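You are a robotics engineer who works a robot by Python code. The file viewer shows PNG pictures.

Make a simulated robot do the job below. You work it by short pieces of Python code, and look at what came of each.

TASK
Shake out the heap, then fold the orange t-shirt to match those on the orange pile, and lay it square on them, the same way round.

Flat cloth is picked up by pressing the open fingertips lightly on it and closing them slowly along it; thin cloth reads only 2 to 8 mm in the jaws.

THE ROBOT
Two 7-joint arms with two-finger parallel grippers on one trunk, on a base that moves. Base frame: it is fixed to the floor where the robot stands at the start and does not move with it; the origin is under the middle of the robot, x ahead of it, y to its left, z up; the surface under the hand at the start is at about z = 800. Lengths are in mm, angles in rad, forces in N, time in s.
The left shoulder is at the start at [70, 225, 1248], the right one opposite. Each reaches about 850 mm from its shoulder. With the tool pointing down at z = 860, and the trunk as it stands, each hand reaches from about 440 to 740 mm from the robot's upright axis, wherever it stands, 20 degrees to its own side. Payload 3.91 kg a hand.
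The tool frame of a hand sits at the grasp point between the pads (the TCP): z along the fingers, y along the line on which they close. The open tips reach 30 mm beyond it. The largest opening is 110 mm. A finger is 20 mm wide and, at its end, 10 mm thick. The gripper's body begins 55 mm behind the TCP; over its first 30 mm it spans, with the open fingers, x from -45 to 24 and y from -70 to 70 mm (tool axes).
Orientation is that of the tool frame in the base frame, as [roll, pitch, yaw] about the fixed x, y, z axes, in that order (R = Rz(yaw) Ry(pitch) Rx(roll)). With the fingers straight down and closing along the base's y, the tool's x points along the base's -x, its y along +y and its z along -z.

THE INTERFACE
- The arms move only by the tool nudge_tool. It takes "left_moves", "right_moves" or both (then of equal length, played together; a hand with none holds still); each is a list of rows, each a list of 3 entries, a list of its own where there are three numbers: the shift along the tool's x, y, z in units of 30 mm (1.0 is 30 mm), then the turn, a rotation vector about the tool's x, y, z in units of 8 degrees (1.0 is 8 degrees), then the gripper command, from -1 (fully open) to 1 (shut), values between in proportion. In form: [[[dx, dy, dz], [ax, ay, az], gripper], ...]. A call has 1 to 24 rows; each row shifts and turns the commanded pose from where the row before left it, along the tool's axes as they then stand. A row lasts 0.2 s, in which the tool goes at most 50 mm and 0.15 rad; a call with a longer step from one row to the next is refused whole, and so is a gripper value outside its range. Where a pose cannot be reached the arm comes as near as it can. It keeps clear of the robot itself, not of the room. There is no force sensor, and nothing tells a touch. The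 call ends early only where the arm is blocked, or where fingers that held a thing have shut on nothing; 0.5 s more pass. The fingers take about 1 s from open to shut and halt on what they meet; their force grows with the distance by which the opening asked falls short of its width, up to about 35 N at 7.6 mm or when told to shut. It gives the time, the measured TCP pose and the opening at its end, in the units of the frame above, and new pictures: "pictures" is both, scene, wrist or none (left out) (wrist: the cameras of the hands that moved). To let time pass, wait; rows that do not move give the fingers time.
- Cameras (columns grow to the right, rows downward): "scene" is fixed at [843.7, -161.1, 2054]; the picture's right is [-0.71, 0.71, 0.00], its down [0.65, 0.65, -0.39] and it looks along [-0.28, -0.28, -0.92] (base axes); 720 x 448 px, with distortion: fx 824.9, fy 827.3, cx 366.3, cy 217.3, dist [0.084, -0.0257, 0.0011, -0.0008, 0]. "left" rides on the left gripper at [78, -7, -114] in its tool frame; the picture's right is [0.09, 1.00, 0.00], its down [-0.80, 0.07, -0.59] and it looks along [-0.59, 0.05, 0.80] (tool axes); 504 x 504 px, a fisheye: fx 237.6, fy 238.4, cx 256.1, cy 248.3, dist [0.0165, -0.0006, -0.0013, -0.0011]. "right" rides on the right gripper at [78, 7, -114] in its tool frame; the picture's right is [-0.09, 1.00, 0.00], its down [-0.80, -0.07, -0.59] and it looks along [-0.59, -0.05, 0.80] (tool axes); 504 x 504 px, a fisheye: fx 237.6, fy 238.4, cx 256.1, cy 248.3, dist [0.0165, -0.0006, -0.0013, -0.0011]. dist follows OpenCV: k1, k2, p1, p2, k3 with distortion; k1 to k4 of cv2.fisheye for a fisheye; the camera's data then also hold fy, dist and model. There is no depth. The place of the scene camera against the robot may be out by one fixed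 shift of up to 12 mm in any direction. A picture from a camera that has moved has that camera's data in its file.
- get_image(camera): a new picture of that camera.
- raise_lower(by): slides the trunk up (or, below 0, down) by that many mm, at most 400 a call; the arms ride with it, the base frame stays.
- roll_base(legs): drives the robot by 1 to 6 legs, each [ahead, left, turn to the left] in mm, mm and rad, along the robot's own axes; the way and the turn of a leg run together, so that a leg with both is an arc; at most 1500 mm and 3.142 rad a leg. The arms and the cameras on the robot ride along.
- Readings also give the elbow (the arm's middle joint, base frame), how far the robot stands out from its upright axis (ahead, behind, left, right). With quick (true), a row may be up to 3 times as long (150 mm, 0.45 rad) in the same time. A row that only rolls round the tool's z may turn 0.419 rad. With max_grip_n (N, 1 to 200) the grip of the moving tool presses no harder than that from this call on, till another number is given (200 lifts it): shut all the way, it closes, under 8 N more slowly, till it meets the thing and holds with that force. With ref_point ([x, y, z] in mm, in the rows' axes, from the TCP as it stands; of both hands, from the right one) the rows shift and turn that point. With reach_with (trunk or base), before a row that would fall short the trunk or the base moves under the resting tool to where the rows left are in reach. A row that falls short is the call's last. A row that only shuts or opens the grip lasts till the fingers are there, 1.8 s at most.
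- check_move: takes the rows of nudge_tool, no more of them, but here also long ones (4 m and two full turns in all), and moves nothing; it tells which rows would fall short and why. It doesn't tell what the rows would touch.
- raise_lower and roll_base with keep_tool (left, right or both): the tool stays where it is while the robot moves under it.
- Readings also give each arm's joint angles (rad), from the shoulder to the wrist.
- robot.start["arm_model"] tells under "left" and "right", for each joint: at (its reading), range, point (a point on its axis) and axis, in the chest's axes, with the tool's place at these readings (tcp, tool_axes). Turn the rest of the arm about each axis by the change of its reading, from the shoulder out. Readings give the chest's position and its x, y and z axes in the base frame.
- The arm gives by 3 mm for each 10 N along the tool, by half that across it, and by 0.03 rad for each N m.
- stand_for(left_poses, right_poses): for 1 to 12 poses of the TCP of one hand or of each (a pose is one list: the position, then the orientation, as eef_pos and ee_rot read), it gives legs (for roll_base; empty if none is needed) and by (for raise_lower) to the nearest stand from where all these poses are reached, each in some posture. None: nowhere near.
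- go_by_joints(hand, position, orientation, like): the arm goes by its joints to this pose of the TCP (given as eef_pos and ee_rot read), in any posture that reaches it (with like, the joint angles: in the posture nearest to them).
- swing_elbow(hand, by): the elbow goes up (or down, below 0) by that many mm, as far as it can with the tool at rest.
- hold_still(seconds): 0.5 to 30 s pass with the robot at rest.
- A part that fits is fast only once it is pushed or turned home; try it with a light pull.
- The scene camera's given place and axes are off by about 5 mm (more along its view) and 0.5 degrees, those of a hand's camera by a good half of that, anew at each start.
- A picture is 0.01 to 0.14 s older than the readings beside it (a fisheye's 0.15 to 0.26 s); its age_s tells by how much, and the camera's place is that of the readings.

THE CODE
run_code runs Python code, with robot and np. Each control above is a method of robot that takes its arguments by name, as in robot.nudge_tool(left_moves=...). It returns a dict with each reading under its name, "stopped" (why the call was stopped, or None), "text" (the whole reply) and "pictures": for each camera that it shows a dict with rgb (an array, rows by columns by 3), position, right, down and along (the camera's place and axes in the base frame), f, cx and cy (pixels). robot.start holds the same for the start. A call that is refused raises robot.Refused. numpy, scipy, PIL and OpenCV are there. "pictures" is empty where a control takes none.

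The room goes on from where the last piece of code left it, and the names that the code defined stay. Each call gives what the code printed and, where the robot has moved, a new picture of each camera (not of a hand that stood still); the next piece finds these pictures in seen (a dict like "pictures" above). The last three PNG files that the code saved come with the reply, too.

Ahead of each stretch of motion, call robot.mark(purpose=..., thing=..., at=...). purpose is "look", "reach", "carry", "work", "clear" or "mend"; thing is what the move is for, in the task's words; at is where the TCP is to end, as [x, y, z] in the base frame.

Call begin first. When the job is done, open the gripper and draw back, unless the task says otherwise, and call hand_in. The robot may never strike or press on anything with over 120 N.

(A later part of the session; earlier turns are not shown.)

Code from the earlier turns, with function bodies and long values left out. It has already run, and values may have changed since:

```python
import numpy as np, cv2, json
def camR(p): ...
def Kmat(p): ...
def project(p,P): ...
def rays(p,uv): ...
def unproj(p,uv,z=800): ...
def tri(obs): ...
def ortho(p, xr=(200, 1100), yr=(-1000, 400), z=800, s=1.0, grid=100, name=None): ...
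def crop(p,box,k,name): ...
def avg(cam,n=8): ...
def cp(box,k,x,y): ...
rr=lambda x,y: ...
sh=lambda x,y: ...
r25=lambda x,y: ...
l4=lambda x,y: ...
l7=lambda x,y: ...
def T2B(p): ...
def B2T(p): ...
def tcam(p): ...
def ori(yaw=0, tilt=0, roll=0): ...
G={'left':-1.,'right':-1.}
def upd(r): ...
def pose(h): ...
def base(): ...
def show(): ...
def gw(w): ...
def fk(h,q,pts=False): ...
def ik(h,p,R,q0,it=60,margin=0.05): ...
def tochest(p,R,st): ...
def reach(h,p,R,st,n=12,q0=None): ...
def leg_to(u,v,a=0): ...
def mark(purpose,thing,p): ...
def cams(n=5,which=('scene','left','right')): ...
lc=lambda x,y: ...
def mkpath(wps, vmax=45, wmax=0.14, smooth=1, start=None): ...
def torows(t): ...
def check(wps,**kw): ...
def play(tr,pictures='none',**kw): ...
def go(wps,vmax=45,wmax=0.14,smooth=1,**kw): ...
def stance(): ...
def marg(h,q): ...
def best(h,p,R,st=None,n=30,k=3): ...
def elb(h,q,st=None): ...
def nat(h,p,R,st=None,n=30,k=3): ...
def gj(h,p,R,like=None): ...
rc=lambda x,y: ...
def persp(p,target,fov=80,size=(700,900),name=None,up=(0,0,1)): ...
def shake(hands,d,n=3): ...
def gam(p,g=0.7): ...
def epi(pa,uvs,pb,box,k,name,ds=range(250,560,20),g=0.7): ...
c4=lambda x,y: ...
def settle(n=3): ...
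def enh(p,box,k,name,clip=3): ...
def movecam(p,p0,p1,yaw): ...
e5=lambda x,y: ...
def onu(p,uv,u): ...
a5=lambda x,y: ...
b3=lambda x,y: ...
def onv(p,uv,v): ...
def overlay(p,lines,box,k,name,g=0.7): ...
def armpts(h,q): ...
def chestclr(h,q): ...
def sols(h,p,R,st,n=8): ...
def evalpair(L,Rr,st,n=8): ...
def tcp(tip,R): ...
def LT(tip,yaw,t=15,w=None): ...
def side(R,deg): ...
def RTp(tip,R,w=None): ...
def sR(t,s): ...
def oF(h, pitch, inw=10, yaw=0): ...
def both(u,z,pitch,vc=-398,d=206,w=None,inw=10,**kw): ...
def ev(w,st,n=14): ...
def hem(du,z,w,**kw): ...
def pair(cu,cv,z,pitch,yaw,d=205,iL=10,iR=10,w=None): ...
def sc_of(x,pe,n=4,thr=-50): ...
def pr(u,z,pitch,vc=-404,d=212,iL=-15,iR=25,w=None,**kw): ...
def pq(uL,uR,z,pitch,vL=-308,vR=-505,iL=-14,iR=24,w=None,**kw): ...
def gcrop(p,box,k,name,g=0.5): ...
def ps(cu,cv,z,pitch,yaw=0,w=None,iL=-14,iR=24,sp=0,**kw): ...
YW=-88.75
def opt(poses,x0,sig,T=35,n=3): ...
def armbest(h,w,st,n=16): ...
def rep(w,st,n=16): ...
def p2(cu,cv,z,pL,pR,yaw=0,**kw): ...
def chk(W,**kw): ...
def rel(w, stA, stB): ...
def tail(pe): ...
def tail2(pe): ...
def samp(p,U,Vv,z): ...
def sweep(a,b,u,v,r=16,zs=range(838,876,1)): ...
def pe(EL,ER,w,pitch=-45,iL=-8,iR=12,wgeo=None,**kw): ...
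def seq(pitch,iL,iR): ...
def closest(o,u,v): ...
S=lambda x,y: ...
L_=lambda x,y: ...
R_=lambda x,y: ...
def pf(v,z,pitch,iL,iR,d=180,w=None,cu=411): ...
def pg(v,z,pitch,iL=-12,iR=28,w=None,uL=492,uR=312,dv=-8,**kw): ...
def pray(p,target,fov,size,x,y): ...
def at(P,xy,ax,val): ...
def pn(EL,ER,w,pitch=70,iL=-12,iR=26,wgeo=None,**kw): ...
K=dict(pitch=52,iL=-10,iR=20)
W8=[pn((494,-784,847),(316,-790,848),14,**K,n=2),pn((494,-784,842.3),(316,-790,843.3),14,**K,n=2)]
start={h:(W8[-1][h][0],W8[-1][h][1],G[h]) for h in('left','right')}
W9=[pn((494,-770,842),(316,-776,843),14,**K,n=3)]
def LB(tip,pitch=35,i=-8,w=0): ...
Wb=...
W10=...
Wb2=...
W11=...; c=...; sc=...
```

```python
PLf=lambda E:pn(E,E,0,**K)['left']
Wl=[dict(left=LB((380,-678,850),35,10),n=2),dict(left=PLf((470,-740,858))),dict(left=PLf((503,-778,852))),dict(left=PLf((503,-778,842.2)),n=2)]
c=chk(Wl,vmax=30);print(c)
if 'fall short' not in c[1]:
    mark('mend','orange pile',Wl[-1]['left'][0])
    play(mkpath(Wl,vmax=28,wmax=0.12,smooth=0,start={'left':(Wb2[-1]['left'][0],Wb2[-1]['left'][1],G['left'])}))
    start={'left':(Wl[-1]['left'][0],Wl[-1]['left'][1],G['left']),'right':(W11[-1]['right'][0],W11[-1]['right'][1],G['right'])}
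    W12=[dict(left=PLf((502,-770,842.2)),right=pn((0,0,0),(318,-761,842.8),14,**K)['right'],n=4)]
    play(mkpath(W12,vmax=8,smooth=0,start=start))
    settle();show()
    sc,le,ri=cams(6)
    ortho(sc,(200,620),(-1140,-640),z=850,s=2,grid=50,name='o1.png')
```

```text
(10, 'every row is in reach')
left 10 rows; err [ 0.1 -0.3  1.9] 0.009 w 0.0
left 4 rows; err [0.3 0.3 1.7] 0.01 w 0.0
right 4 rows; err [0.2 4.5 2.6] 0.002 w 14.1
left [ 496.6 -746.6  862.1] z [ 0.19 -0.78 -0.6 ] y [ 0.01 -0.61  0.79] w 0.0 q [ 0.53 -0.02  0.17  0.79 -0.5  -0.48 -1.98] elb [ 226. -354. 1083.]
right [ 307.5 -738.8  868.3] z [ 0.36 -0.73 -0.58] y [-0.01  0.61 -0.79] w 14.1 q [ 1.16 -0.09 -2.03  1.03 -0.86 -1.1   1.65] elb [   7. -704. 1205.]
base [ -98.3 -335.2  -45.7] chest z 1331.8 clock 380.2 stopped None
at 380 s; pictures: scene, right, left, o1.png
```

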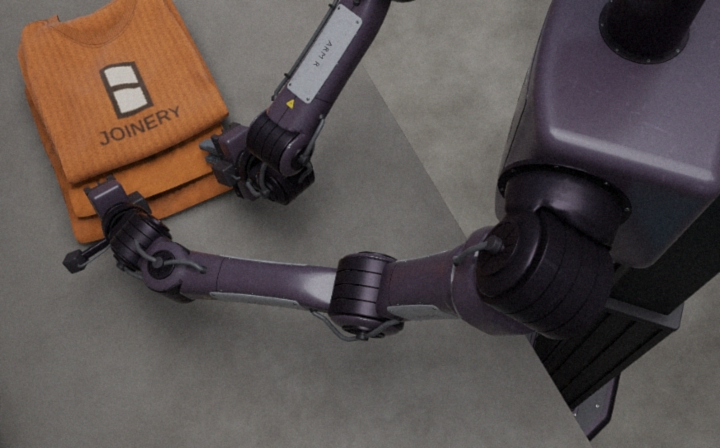

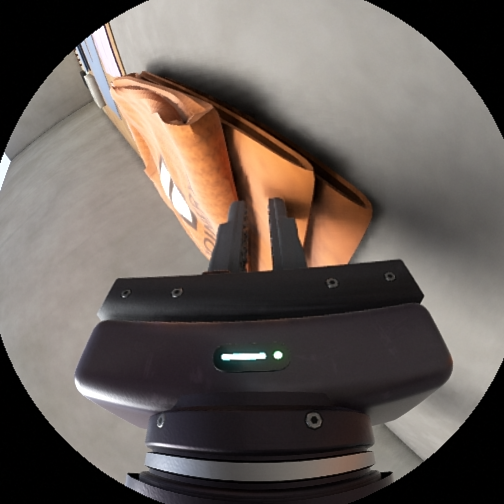

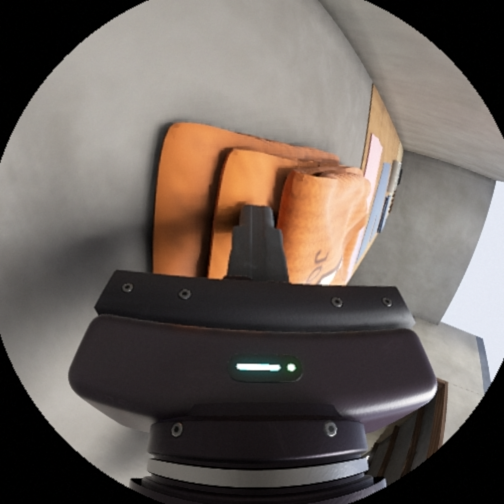

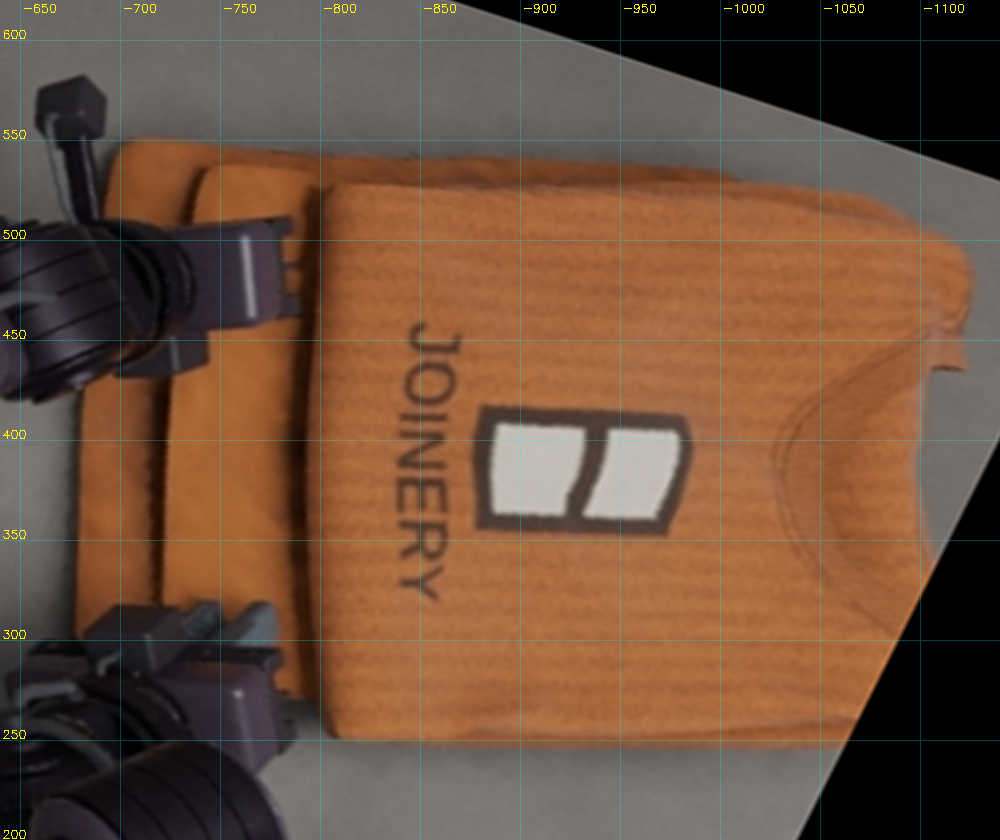

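```python
ortho(le,(440,620),(-860,-660),z=829,s=4,grid=20,name='o2.png')
ortho(ri,(220,400),(-860,-660),z=829,s=4,grid=20,name='o3.png')
def sq(L,Rr,pl=45,pr_=50,iL=-4,iR=20,**kw):
    o={'left':RTp(np.array(L,float),oF('left',pl,iL,YW),0),'right':RTp(np.array(Rr,float),oF('right',pr_,iR,YW),0)};o.update(kw);return o
for iL in (0,-6,-12):
    print(iL,chk([sq((530,-772,860),(290,-758,860),iL=iL),sq((566,-772,850),(256,-756,850),iL=iL),sq((566,-772,831),(256,-756,827),iL=iL),sq((553,-772,831),(268,-756,827),iL=iL),sq((553,-736,831),(268,-735,827),iL=iL)],vmax=30))
print(le['position'],ri['position'])
```

```text
0 (8, 'left hand would fall short: row 4, 5 (row 4: joint 7 at its end (1 is at the shoulder); short by 18.0 mm and 0.0 rad)')
-6 (8, 'left hand would fall short: row 4, 5 (row 4: the arm is stretched; short by 4.0 mm and 0.0 rad)')
-12 (8, 'every row is in reach')
[ 552.13 -640.92  932.3 ] [ 194.49 -673.46  911.6 ]
at 380 s; pictures: scene, o2.png, o3.png
```

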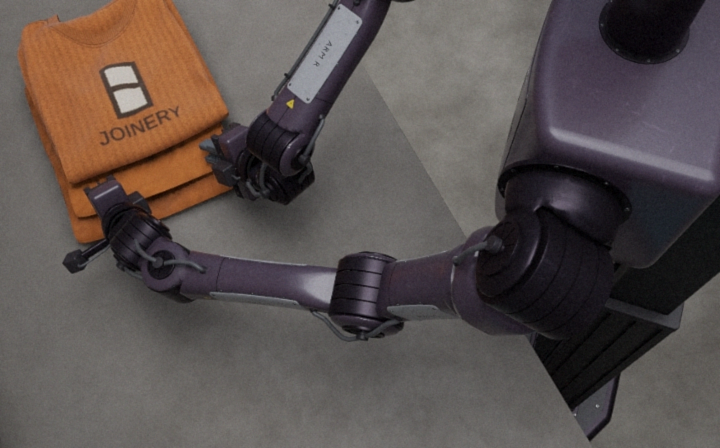

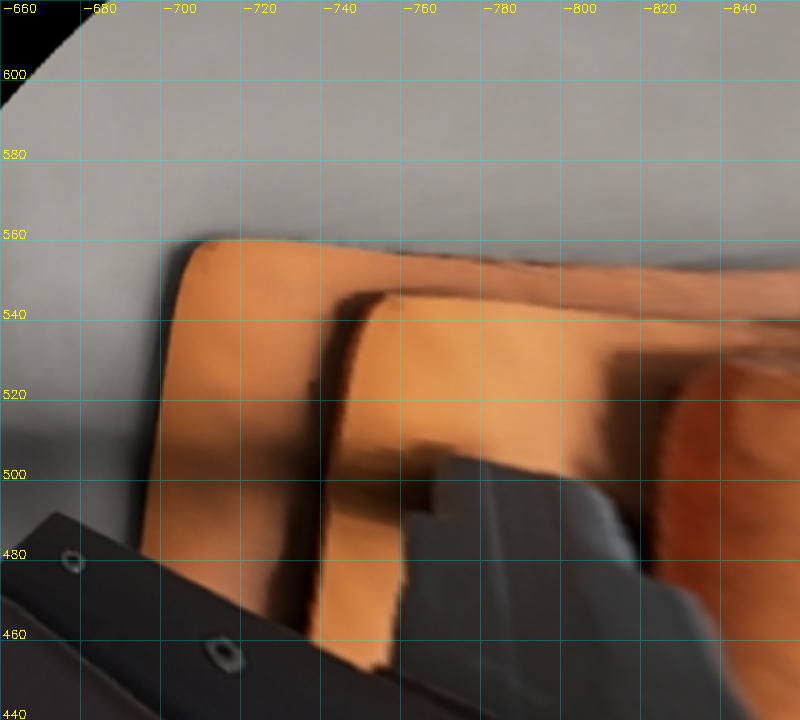

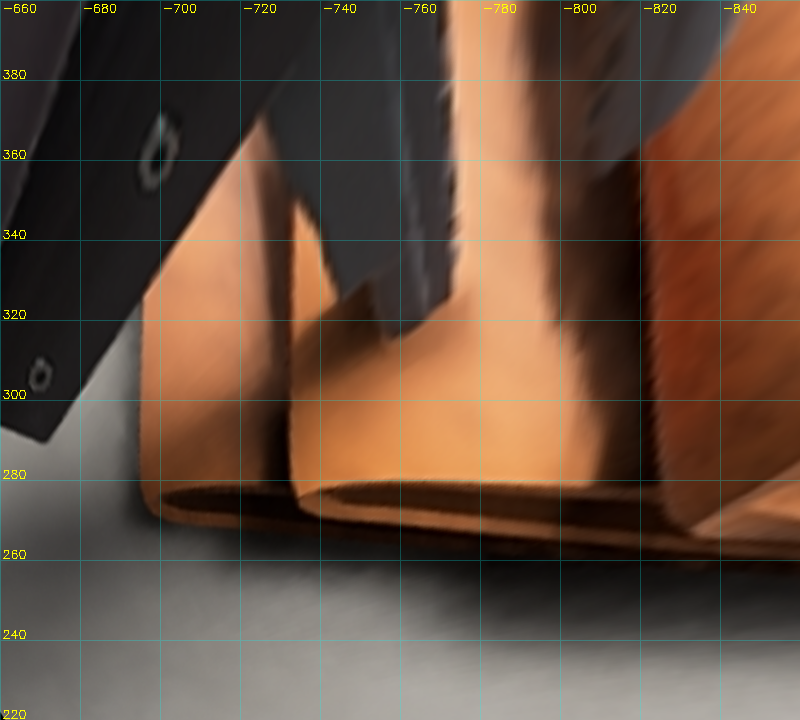

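```python
def sqpath(iL,pl,vL=-793):
    k=dict(iL=iL,pl=pl)
    return [sq((505,-768,858),(310,-756,858),**k),sq((566,vL+8,856),(256,-757,852),**k),sq((568,vL,832),(256,-757,827),**k),sq((556,vL,832),(266,-757,827),**k),sq((556,vL+36,835),(266,-736,830),**k)]
for iL,pl in ((-12,45),(-15,45),(-12,35),(-12,55),(-18,45),(-10,55),(-15,55),(-12,62)):
    print(iL,pl,chk(sqpath(iL,pl),vmax=20,smooth=0))
```

```text
-12 45 (10, 'left hand would fall short: row 6, 7 (row 6: the arm is stretched; short by 10.0 mm and 0.0 rad)')
-15 45 (10, 'left hand would fall short: row 7, 8 (row 7: the arm is stretched; short by 13.0 mm and 0.0 rad)')
-12 35 (11, 'left hand would fall short: row 6, 7, 8, 9 (row 6: the arm is stretched; short by 4.0 mm and 0.0 rad)')
-12 55 (10, 'left hand would fall short: row 6, 7 (row 6: joint 7 at its end (1 is at the shoulder); short by 7.0 mm and 0.0 rad)')
-18 45 (10, 'left hand would fall short: row 7 (row 7: the arm is stretched; short by 8.0 mm and 0.0 rad)')
-10 55 (10, 'left hand would fall short: row 5, 6, 7 (row 5: the arm is stretched; short by 5.0 mm and 0.0 rad)')
-15 55 (10, 'left hand would fall short: row 6, 7 (row 6: the arm is stretched; short by 5.0 mm and 0.0 rad)')
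-12 62 (10, 'left hand would fall short: row 6, 7, 8 (row 6: the arm is stretched; short by 12.0 mm and 0.0 rad)')
at 380 s; pictures: scene
```

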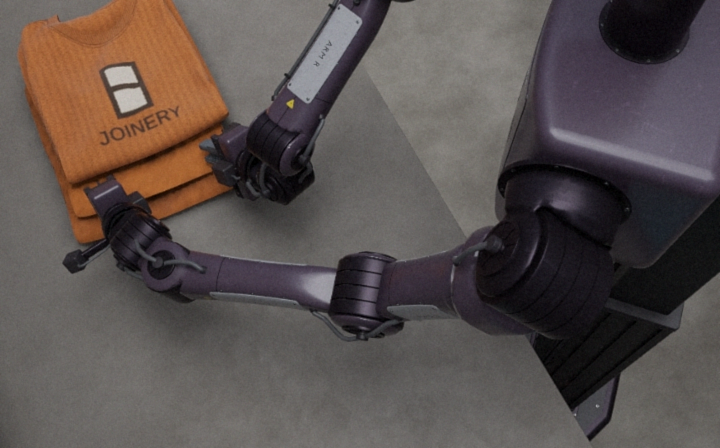

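```python
st=stance()
for dz_ in (-60,-90):
  for iL,pl in ((-8,45),(-3,45),(0,40)):
    S_=(*st[:3],st[3]+dz_)
    print(dz_,iL,pl,chk([rel(w,st,S_) for w in sqpath(iL,pl,-788)+[pn((490,-740,853),(310,-750,853),46),pn((494,-785,851),(316,-795,851),46),pn((500,-700,870),(322,-700,870),46)]],vmax=30,smooth=0))
```

```text
-60 -8 45 (19, 'every row is in reach')
-60 -3 45 (19, 'every row is in reach')
-60 0 40 (19, 'left hand would fall short: row 7, 8 (row 7: the arm is stretched; short by 17.0 mm and 0.0 rad)')
-90 -8 45 (20, 'every row is in reach')
-90 -3 45 (20, 'every row is in reach')
-90 0 40 (20, 'every row is in reach')
at 380 s; pictures: scene
```

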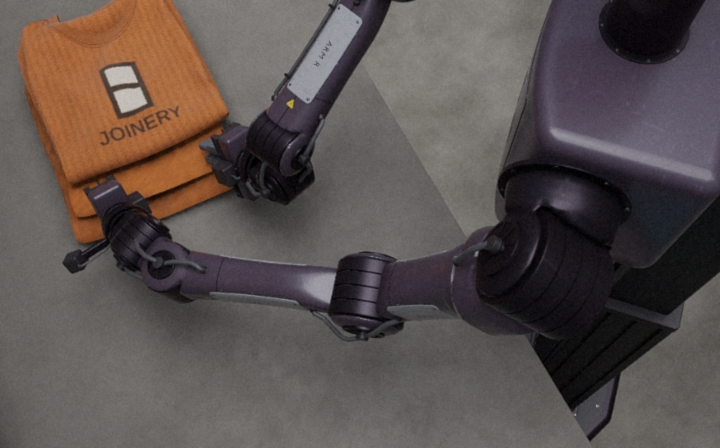

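```python
k=dict(iL=-3,pl=45)
start={h:(W12[-1][h][0],W12[-1][h][1],G[h]) for h in('left','right')}
U0=[dict(left=PLf((502,-768,858)),right=pn((0,0,0),(318,-756,858),14,**K)['right'],n=2)]
S1=[sq((545,-772,866),(275,-757,862),**k),sq((570,-784,853),(252,-757,850),**k),sq((570,-786,832),(252,-757,827),**k,n=2),sq((555.5,-786,832),(266,-757,827),**k,n=3)]
mark('mend','top shirt of the orange pile',S1[-1]['left'][0])
play(mkpath(U0,vmax=15,smooth=0,start=start))
r=upd(robot.raise_lower(by=-80,keep_tool='both'));print(r['stopped']);show()
c=chk(S1,vmax=25,smooth=0);print(c)
if 'fall short' not in c[1]:
    go(S1,vmax=22,smooth=0)
    settle();show()
    sc,le,ri=cams(6)
    ortho(sc,(200,620),(-1140,-640),z=850,s=2,grid=50,name='o1.png')
    persp(ri,(280,-760,828),fov=50,size=(900,700),name='c.png');persp(le,(545,-780,830),fov=50,size=(900,700),name='b.png')
```

```text
left 2 rows; err [-0.1 -0.1  0.7] 0.005 w 0.0
right 2 rows; err [ 0.2 -0.1  0.2] 0.004 w 14.4
None
left [ 496.1 -744.8  877.6] z [ 0.19 -0.77 -0.6 ] y [ 0.01 -0.61  0.79] w 0.0 q [ 0.47 -0.06  0.2   1.16 -0.61 -0.77 -1.83] elb [ 206. -350.  995.]
right [ 307.6 -738.9  881.9] z [ 0.36 -0.74 -0.58] y [-0.01  0.61 -0.79] w 14.4 q [ 1.24  0.   -1.77  1.25 -1.25 -1.22  1.8 ] elb [  -3. -732. 1151.]
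base [ -98.2 -335.4  -45.7] chest z 1253.2 clock 383.7 stopped None
(9, 'every row is in reach')
left 10 rows; err [ 2.2 -0.2  0.1] 0.012 w 0.0
right 10 rows; err [-0.6  0.6 -0.7] 0.009 w 0.0
left [ 555.7 -765.   853.3] z [ 0.08 -0.71 -0.7 ] y [ 0.01 -0.7   0.71] w 0.0 q [ 0.87  0.06  0.22  0.49 -0.61 -0.71 -1.97] elb [ 295. -390. 1075.]
right [ 254.6 -735.   844.4] z [ 0.35 -0.71 -0.61] y [-0.02  0.64 -0.77] w 0.0 q [ 1.11  0.17 -1.72  1.44 -1.16 -1.34  1.72] elb [ -51. -756. 1115.]
base [ -98.2 -335.4  -45.7] chest z 1251.6 clock 386.3 stopped None
at 386 s; pictures: scene, right, left, o1.png, c.png, b.png
```

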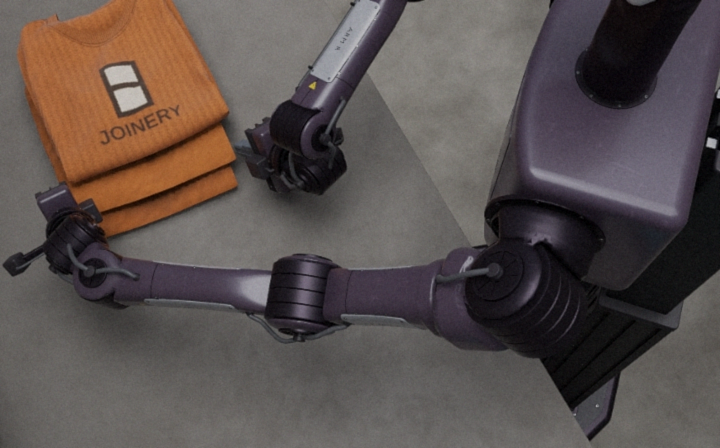

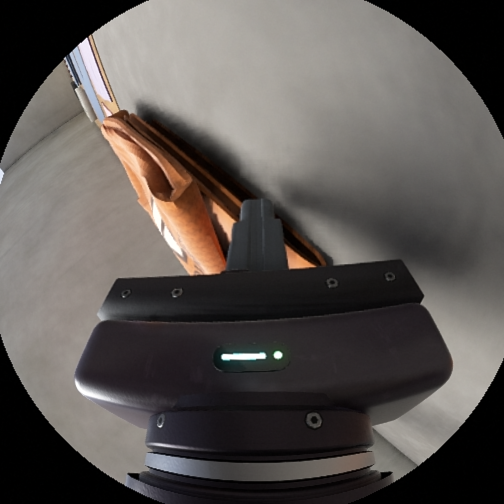

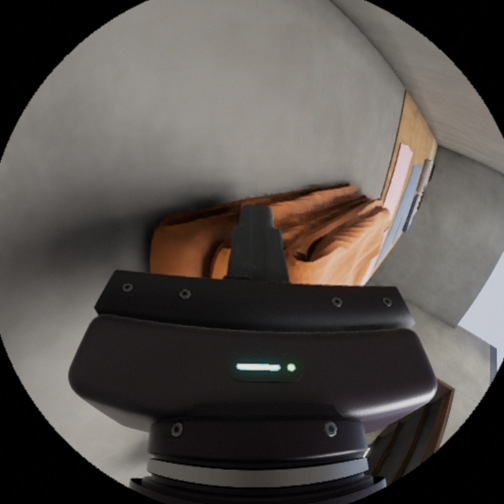

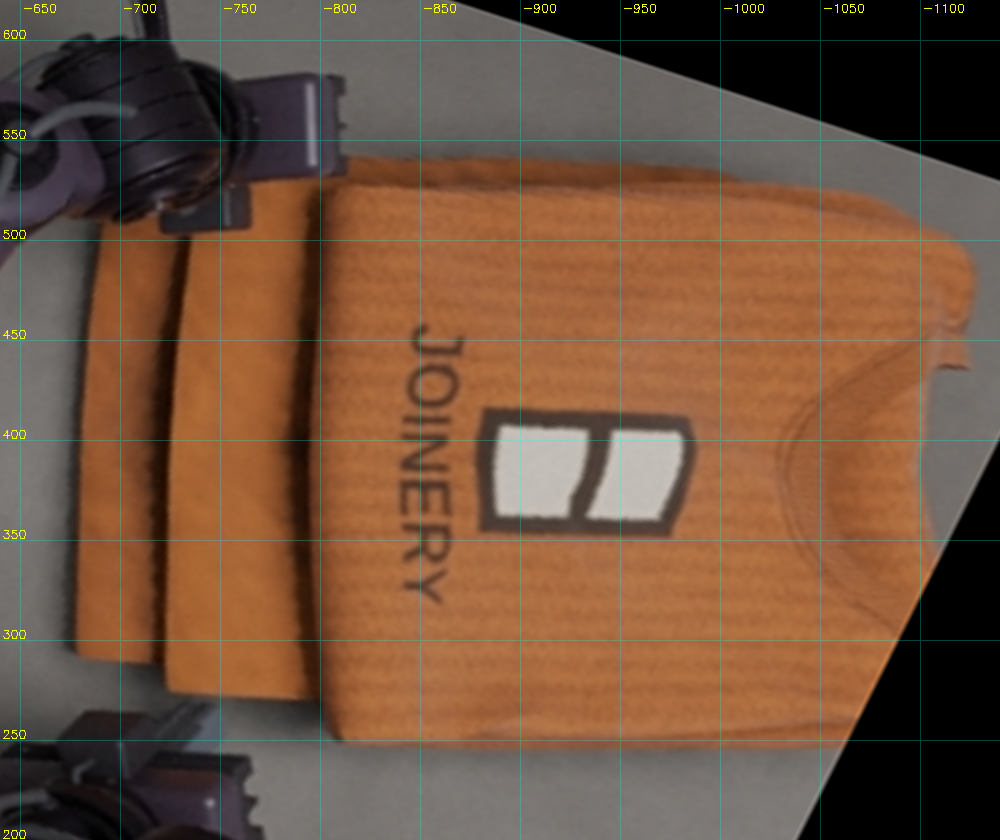

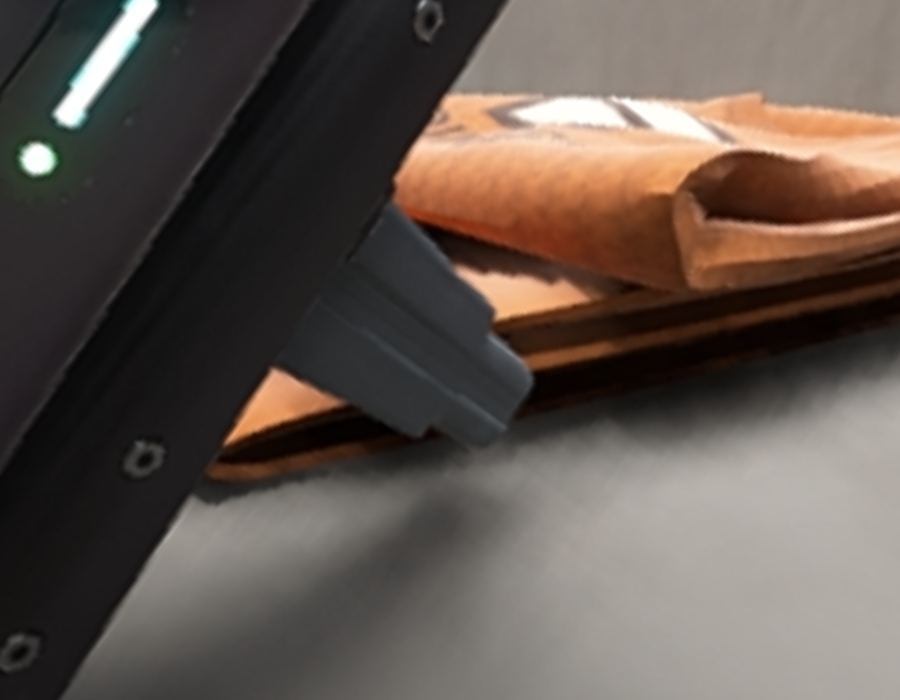

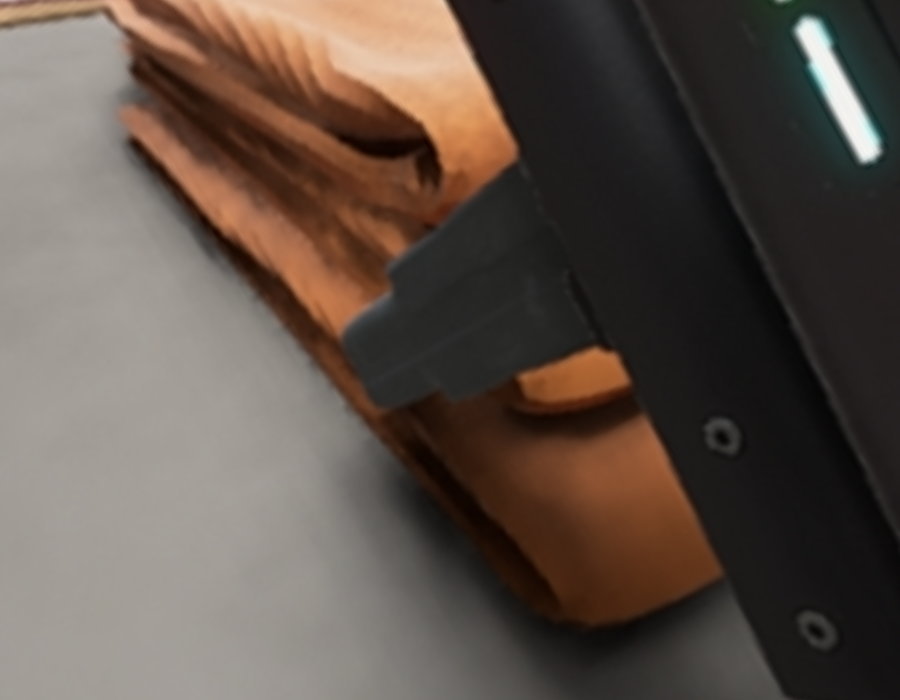

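```python
start={h:(S1[-1][h][0],S1[-1][h][1],G[h]) for h in('left','right')}
S2=[sq((553,-786,832.5),(271.5,-757,828),**k,n=2)]
play(mkpath(S2,vmax=10,smooth=0,start=start))
settle();show()
sc,le,ri=cams(6)
ortho(sc,(200,620),(-1140,-640),z=850,s=2,grid=50,name='o1.png')
```

```text
left 2 rows; err [ 2.2 -0.7 -0.7] 0.012 w 0.0
right 2 rows; err [-1.4  0.2 -1.2] 0.01 w 0.0
left [ 553.1 -765.5  853. ] z [ 0.08 -0.71 -0.7 ] y [ 0.01 -0.7   0.71] w 0.0 q [ 0.87  0.05  0.22  0.51 -0.61 -0.71 -1.96] elb [ 293. -389. 1073.]
right [ 259.4 -735.5  844.9] z [ 0.35 -0.71 -0.61] y [-0.02  0.64 -0.77] w 0.0 q [ 1.11  0.16 -1.72  1.42 -1.16 -1.33  1.71] elb [ -48. -754. 1116.]
base [ -98.2 -335.4  -45.7] chest z 1251.6 clock 387.2 stopped None
at 387 s; pictures: scene, right, o1.png
```

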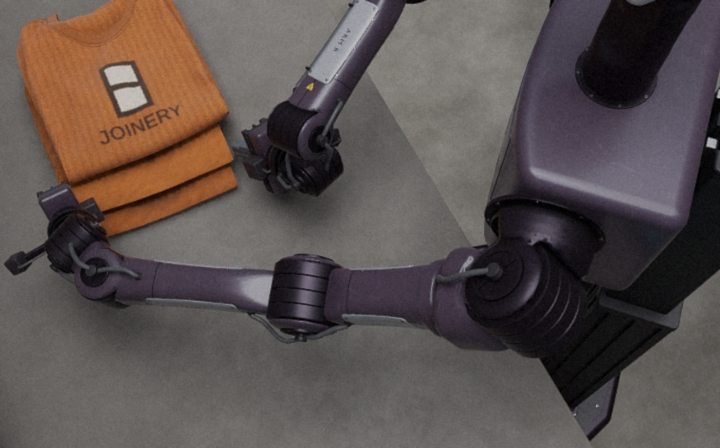

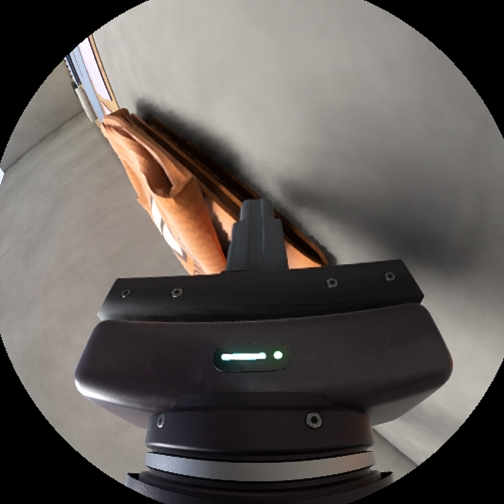

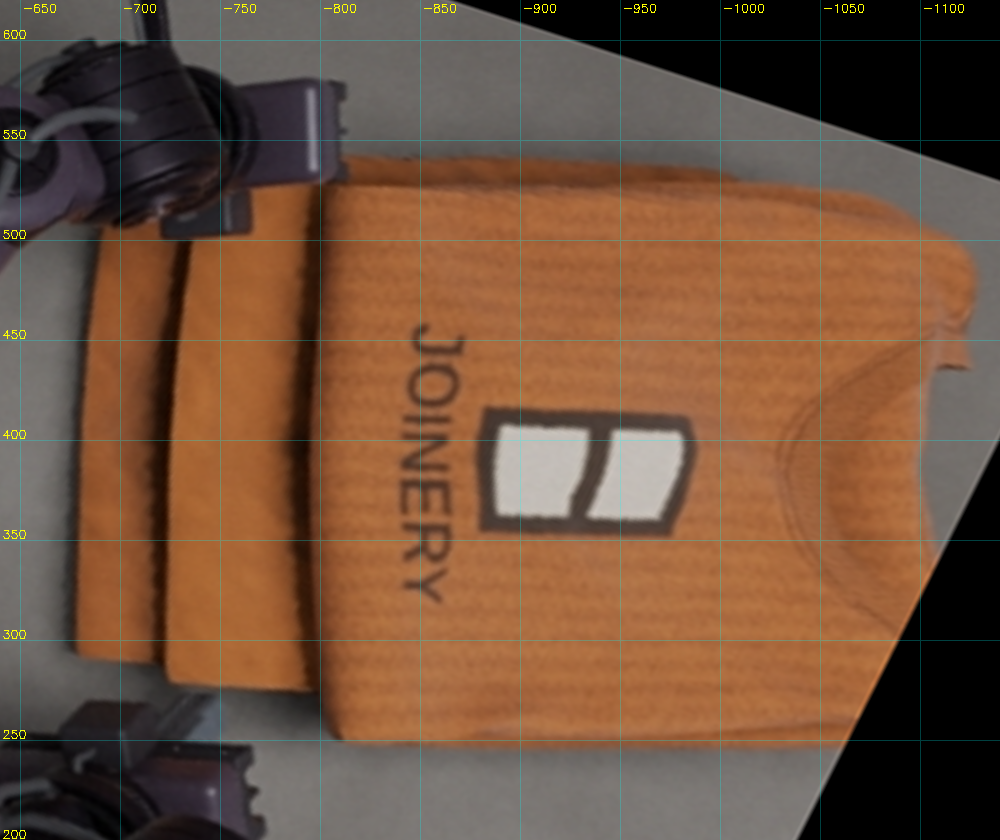

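```python
start={h:(S2[-1][h][0],S2[-1][h][1],G[h]) for h in('left','right')}
S3=[sq((545.5,-786,833),(271.5,-757,828.5),**k,n=2)]
play(mkpath(S3,vmax=10,smooth=0,start=start))
settle();show()
sc,le,ri=cams(6)
ortho(sc,(200,620),(-1140,-640),z=850,s=2,grid=50,name='o1.png')
```

```text
left 2 rows; err [ 2.5  0.3 -0.6] 0.017 w 0.0
right 2 rows; err [-0.9  0.6 -0.9] 0.01 w 0.0
left [ 546.  -764.5  853.6] z [ 0.08 -0.71 -0.7 ] y [ 0.01 -0.71  0.71] w 0.0 q [ 0.82  0.04  0.21  0.59 -0.62 -0.73 -1.92] elb [ 284. -386. 1061.]
right [ 259.9 -735.   845.7] z [ 0.35 -0.71 -0.61] y [-0.02  0.64 -0.77] w 0.0 q [ 1.11  0.16 -1.72  1.42 -1.16 -1.34  1.71] elb [ -48. -754. 1115.]
base [ -98.2 -335.4  -45.7] chest z 1251.6 clock 388.0 stopped None
at 389 s; pictures: scene, left, o1.png
```

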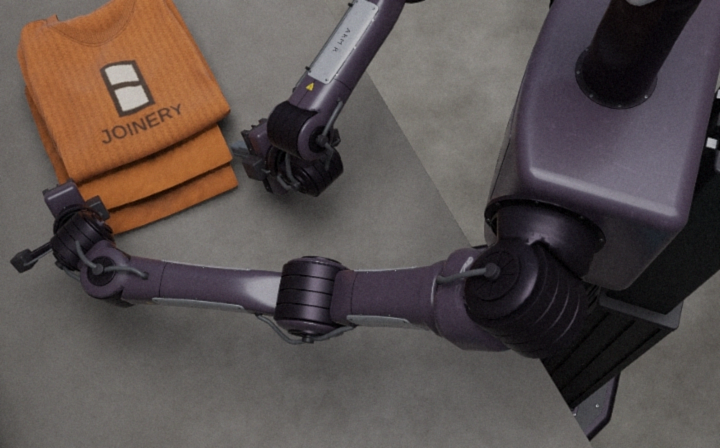

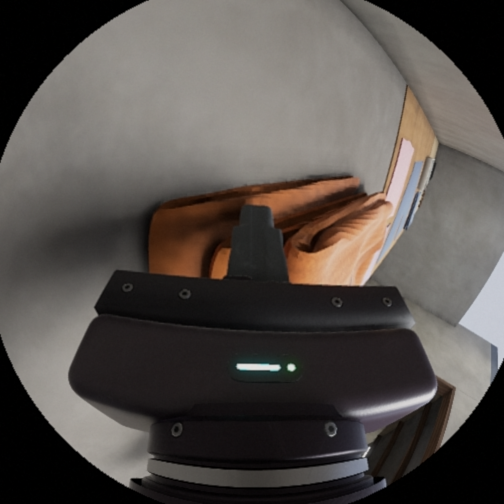

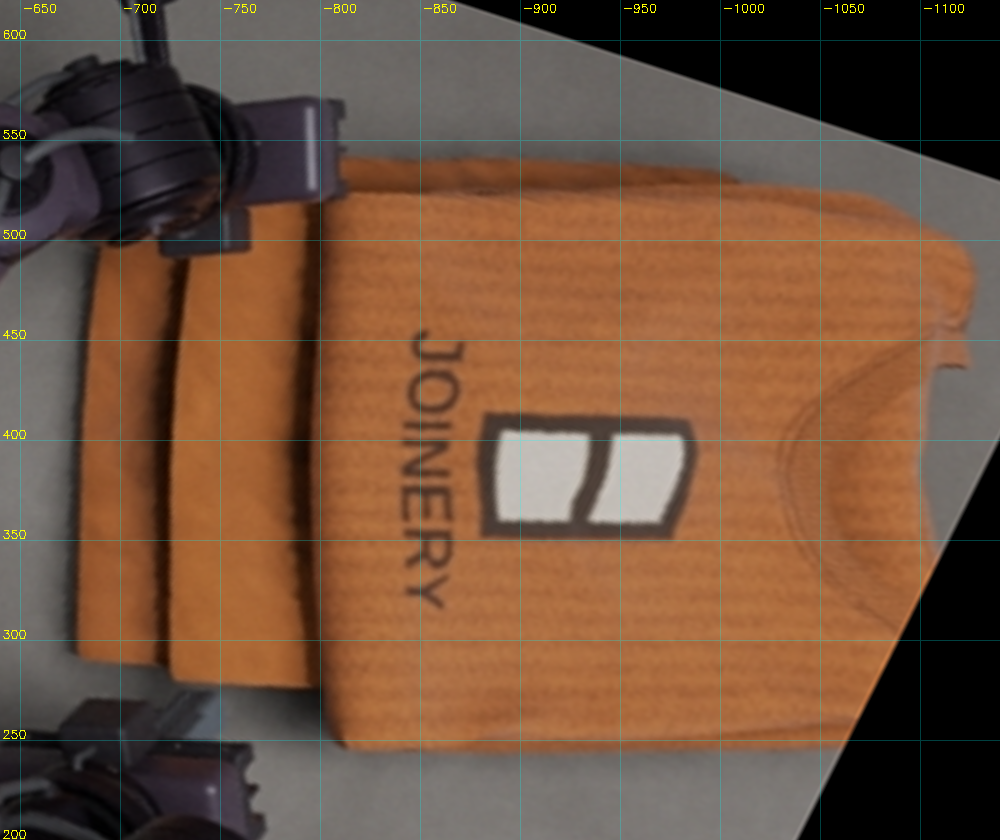

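```python
sc,le,ri=cams(10)
persp(ri,(280,-760,828),fov=50,size=(900,700),name='c.png');persp(le,(545,-780,830),fov=55,size=(900,700),name='b.png')
print(le['position'],ri['position'])
gcrop(sc,(30,100,290,260),5,'a.png',0.8)
```

```text
[ 614.09 -673.79  930.8 ] [ 148.07 -671.13  892.4 ]
at 389 s; pictures: c.png, b.png, a.png
```

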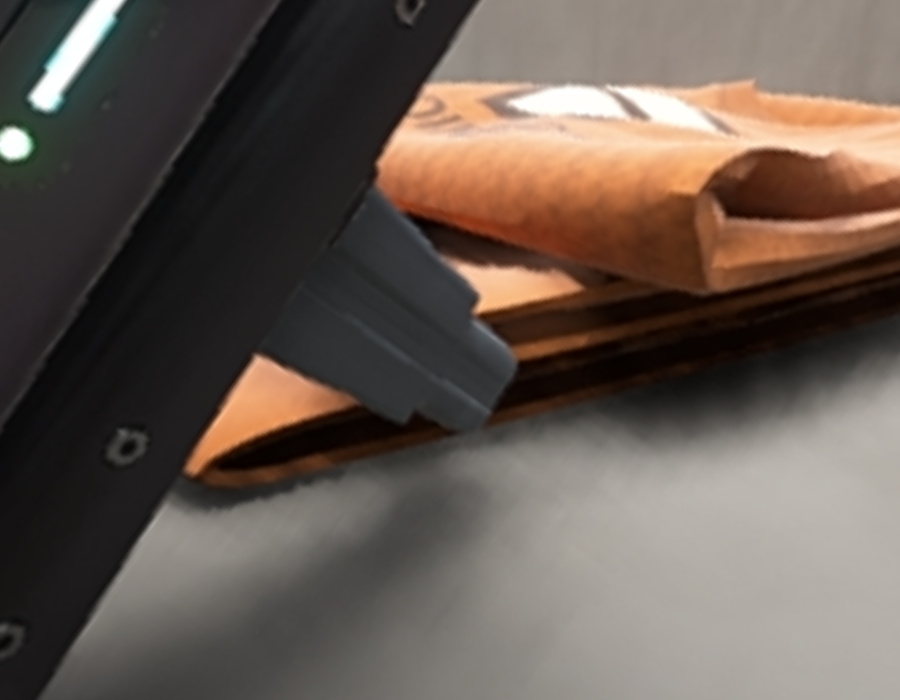

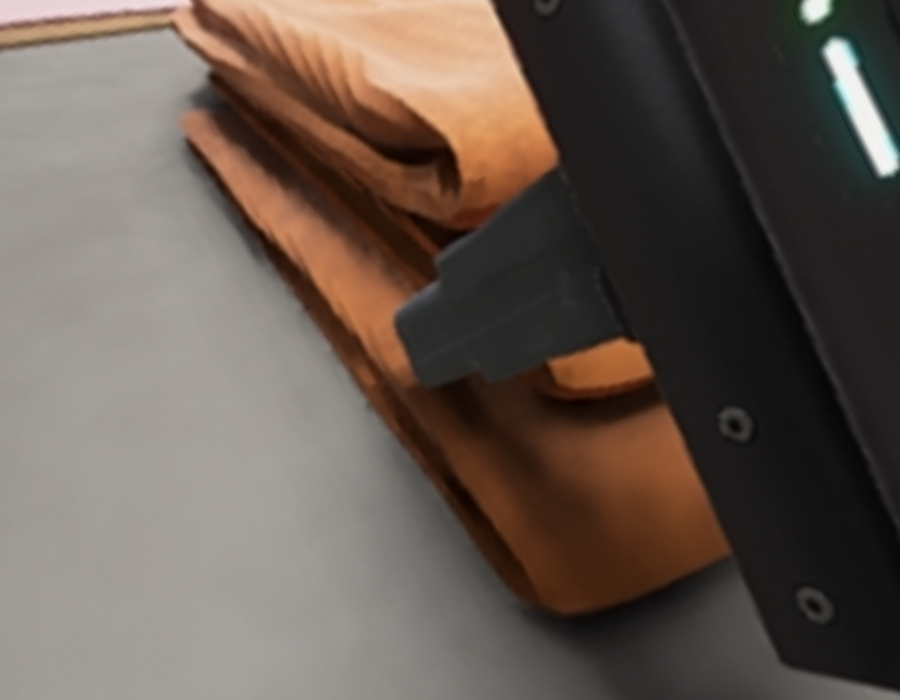

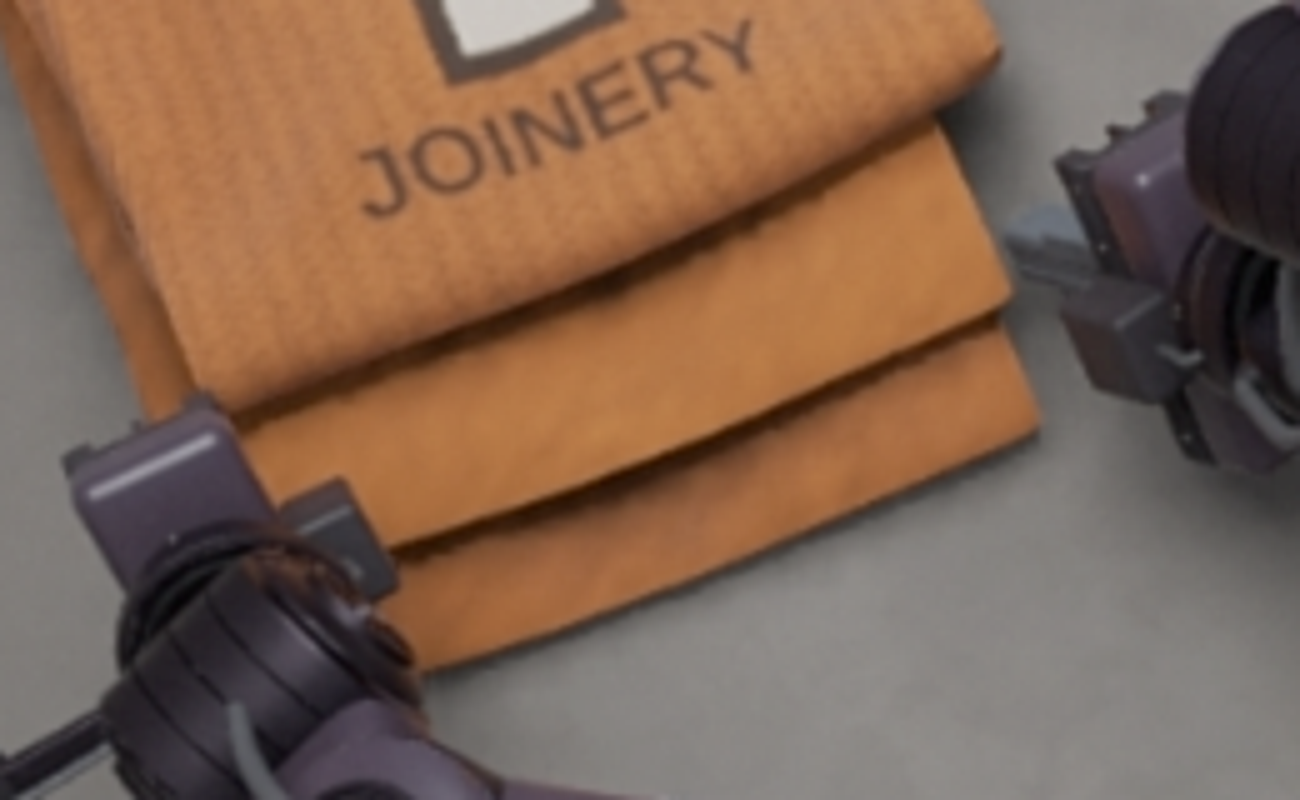

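```python
start={h:(S3[-1][h][0],S3[-1][h][1],G[h]) for h in('left','right')}
S4=[sq((544.5,-764,835),(272,-744,830.5),**k,n=4)]
play(mkpath(S4,vmax=10,smooth=0,start=start))
settle();show()
sc,le,ri=cams(6)
ortho(sc,(200,620),(-1140,-640),z=850,s=2,grid=50,name='o1.png')
persp(le,(545,-760,830),fov=55,size=(900,700),name='b.png')
```

```text
left 4 rows; err [ 1.2  0.4 -1. ] 0.011 w 0.0
right 4 rows; err [-0.2  0.3 -1.1] 0.009 w 0.0
left [ 543.7 -742.5  855.2] z [ 0.08 -0.71 -0.7 ] y [ 0.01 -0.7   0.71] w 0.0 q [ 0.73  0.04  0.27  0.74 -0.68 -0.81 -1.91] elb [ 271. -374. 1043.]
right [ 261.  -722.3  847.5] z [ 0.35 -0.71 -0.61] y [-0.02  0.64 -0.77] w 0.0 q [ 1.07  0.14 -1.68  1.41 -1.2  -1.38  1.72] elb [ -47. -747. 1108.]
base [ -98.2 -335.3  -45.7] chest z 1252.3 clock 390.3 stopped None
at 391 s; pictures: scene, right, left, o1.png, b.png
```

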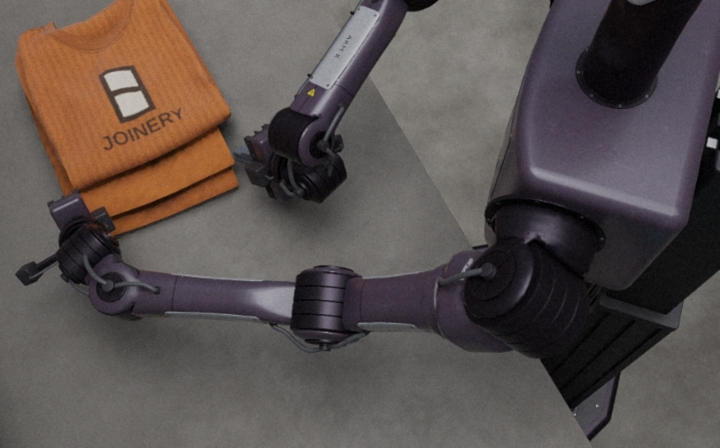

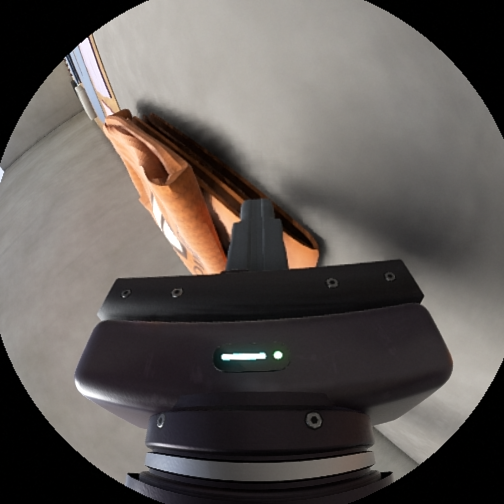

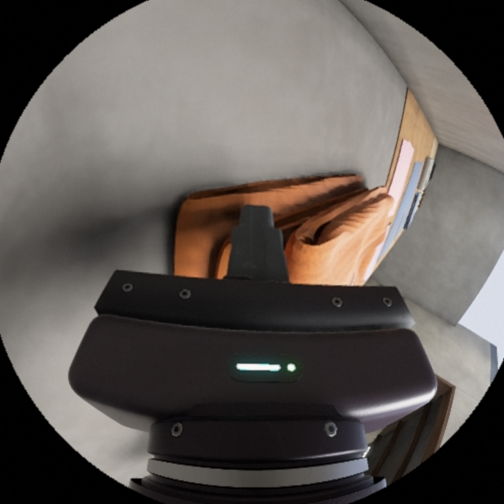

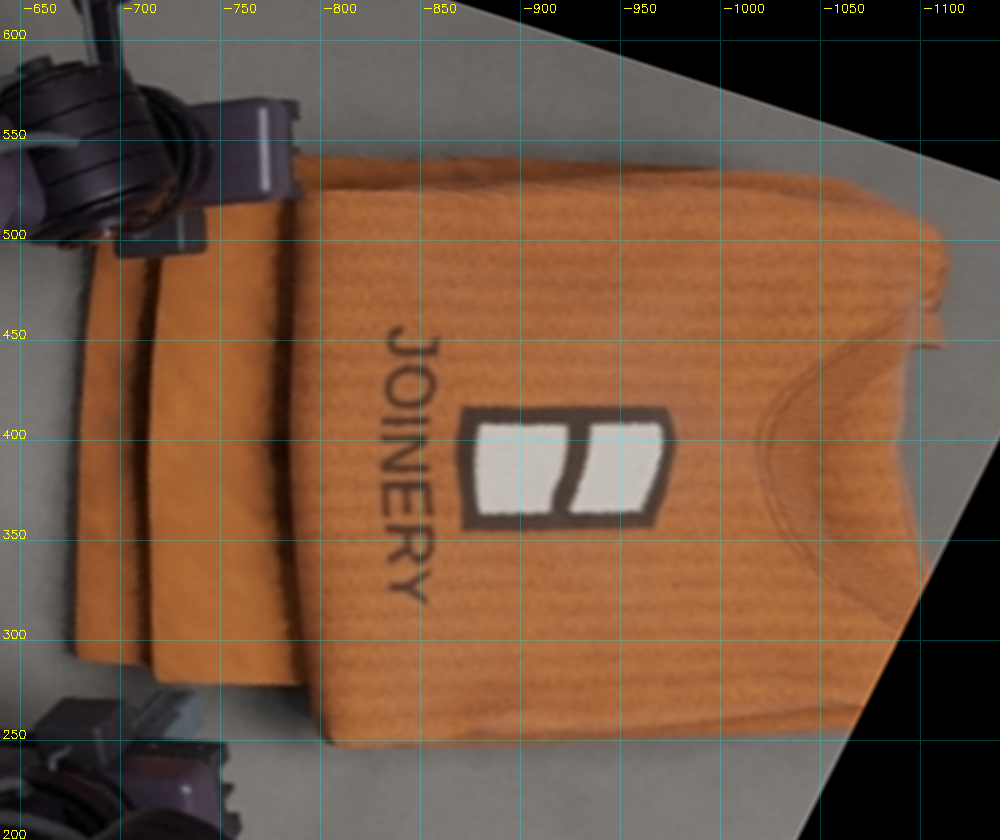

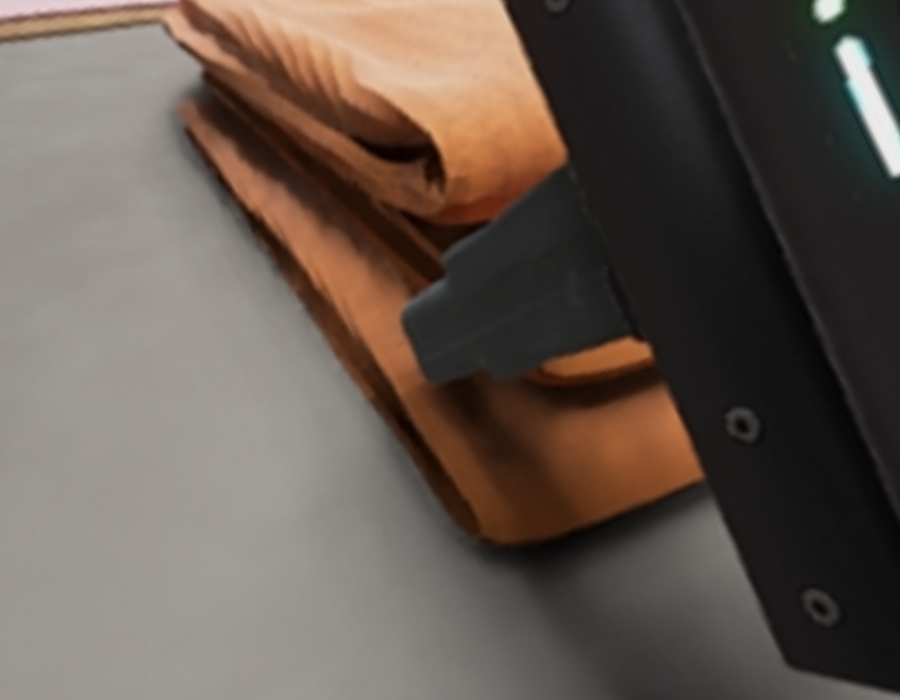

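```python
import inspect
show()
sc,le,ri=cams(3) if False else cams(1)
ortho(sc,(200,620),(-1140,-640),z=850,s=2,grid=50,name='o1.png')
```

```text
left [ 543.7 -742.5  855.2] z [ 0.08 -0.71 -0.7 ] y [ 0.01 -0.7   0.71] w 0.0 q [ 0.73  0.04  0.27  0.74 -0.68 -0.81 -1.91] elb [ 271. -374. 1043.]
right [ 261.  -722.3  847.5] z [ 0.35 -0.71 -0.61] y [-0.02  0.64 -0.77] w 0.0 q [ 1.07  0.14 -1.68  1.41 -1.2  -1.38  1.72] elb [ -47. -747. 1108.]
base [ -98.2 -335.3  -45.7] chest z 1252.3 clock 390.3 stopped None
at 391 s; pictures: o1.png
```

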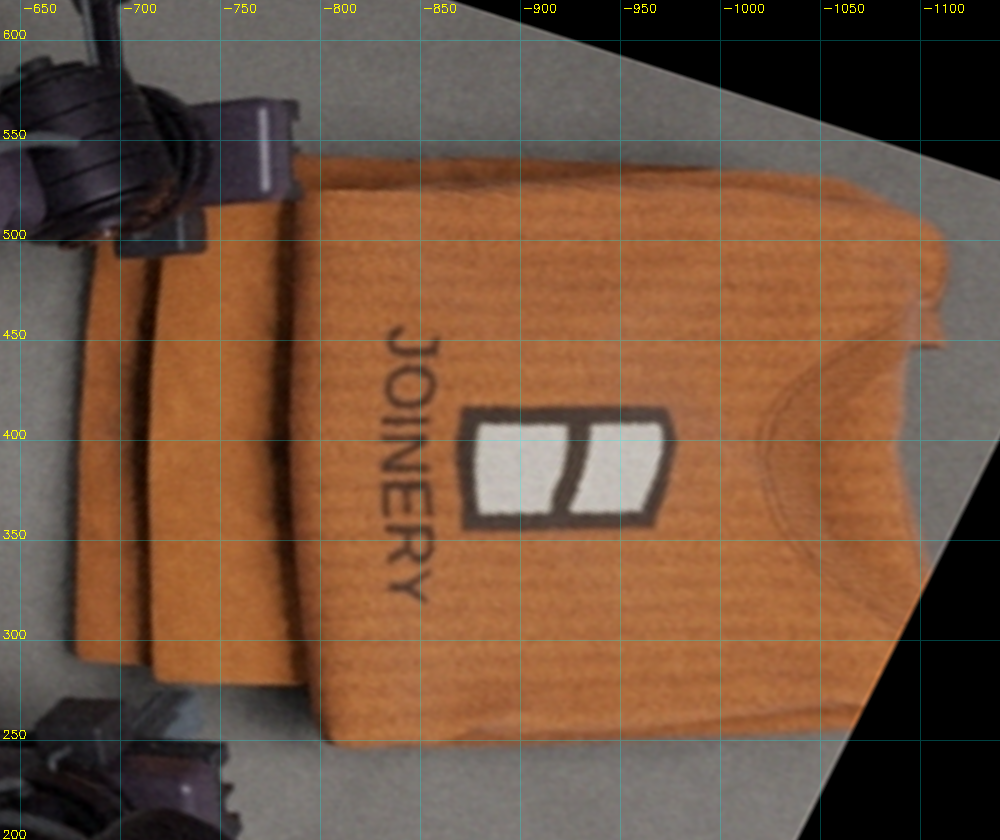

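```python
k=dict(iL=-3,pl=45)
S5=[sq((544.5,-744,835),(272,-727,830.5),**k)]
print(chk(S5))
mark('mend','orange pile',(544,-723,855))
r=play(mkpath(S5,vmax=10,smooth=0,start={h:(S4[-1][h][0],S4[-1][h][1],G[h]) for h in('left','right')}))
settle();show()
sc,le,ri=cams(3)
ortho(sc,(200,620),(-1140,-640),z=850,s=2,grid=50,name='o1.png')
```

```text
(1, 'every row is in reach')
left 2 rows; err [ 0.6 -0.1 -1.1] 0.011 w 0.0
right 2 rows; err [-0.9  0.9  0.2] 0.009 w 0.0
left [ 543.1 -723.   855.1] z [ 0.08 -0.71 -0.7 ] y [ 0.01 -0.7   0.71] w 0.0 q [ 0.67  0.04  0.3   0.83 -0.74 -0.83 -1.87] elb [ 265. -362. 1031.]
right [ 260.3 -704.7  848.8] z [ 0.35 -0.71 -0.61] y [-0.02  0.64 -0.77] w 0.0 q [ 1.01  0.12 -1.61  1.41 -1.25 -1.45  1.73] elb [ -47. -736. 1092.]
base [ -98.2 -335.4  -45.7] chest z 1252.3 clock 391.3 stopped None
at 392 s; pictures: scene, right, left, o1.png
```

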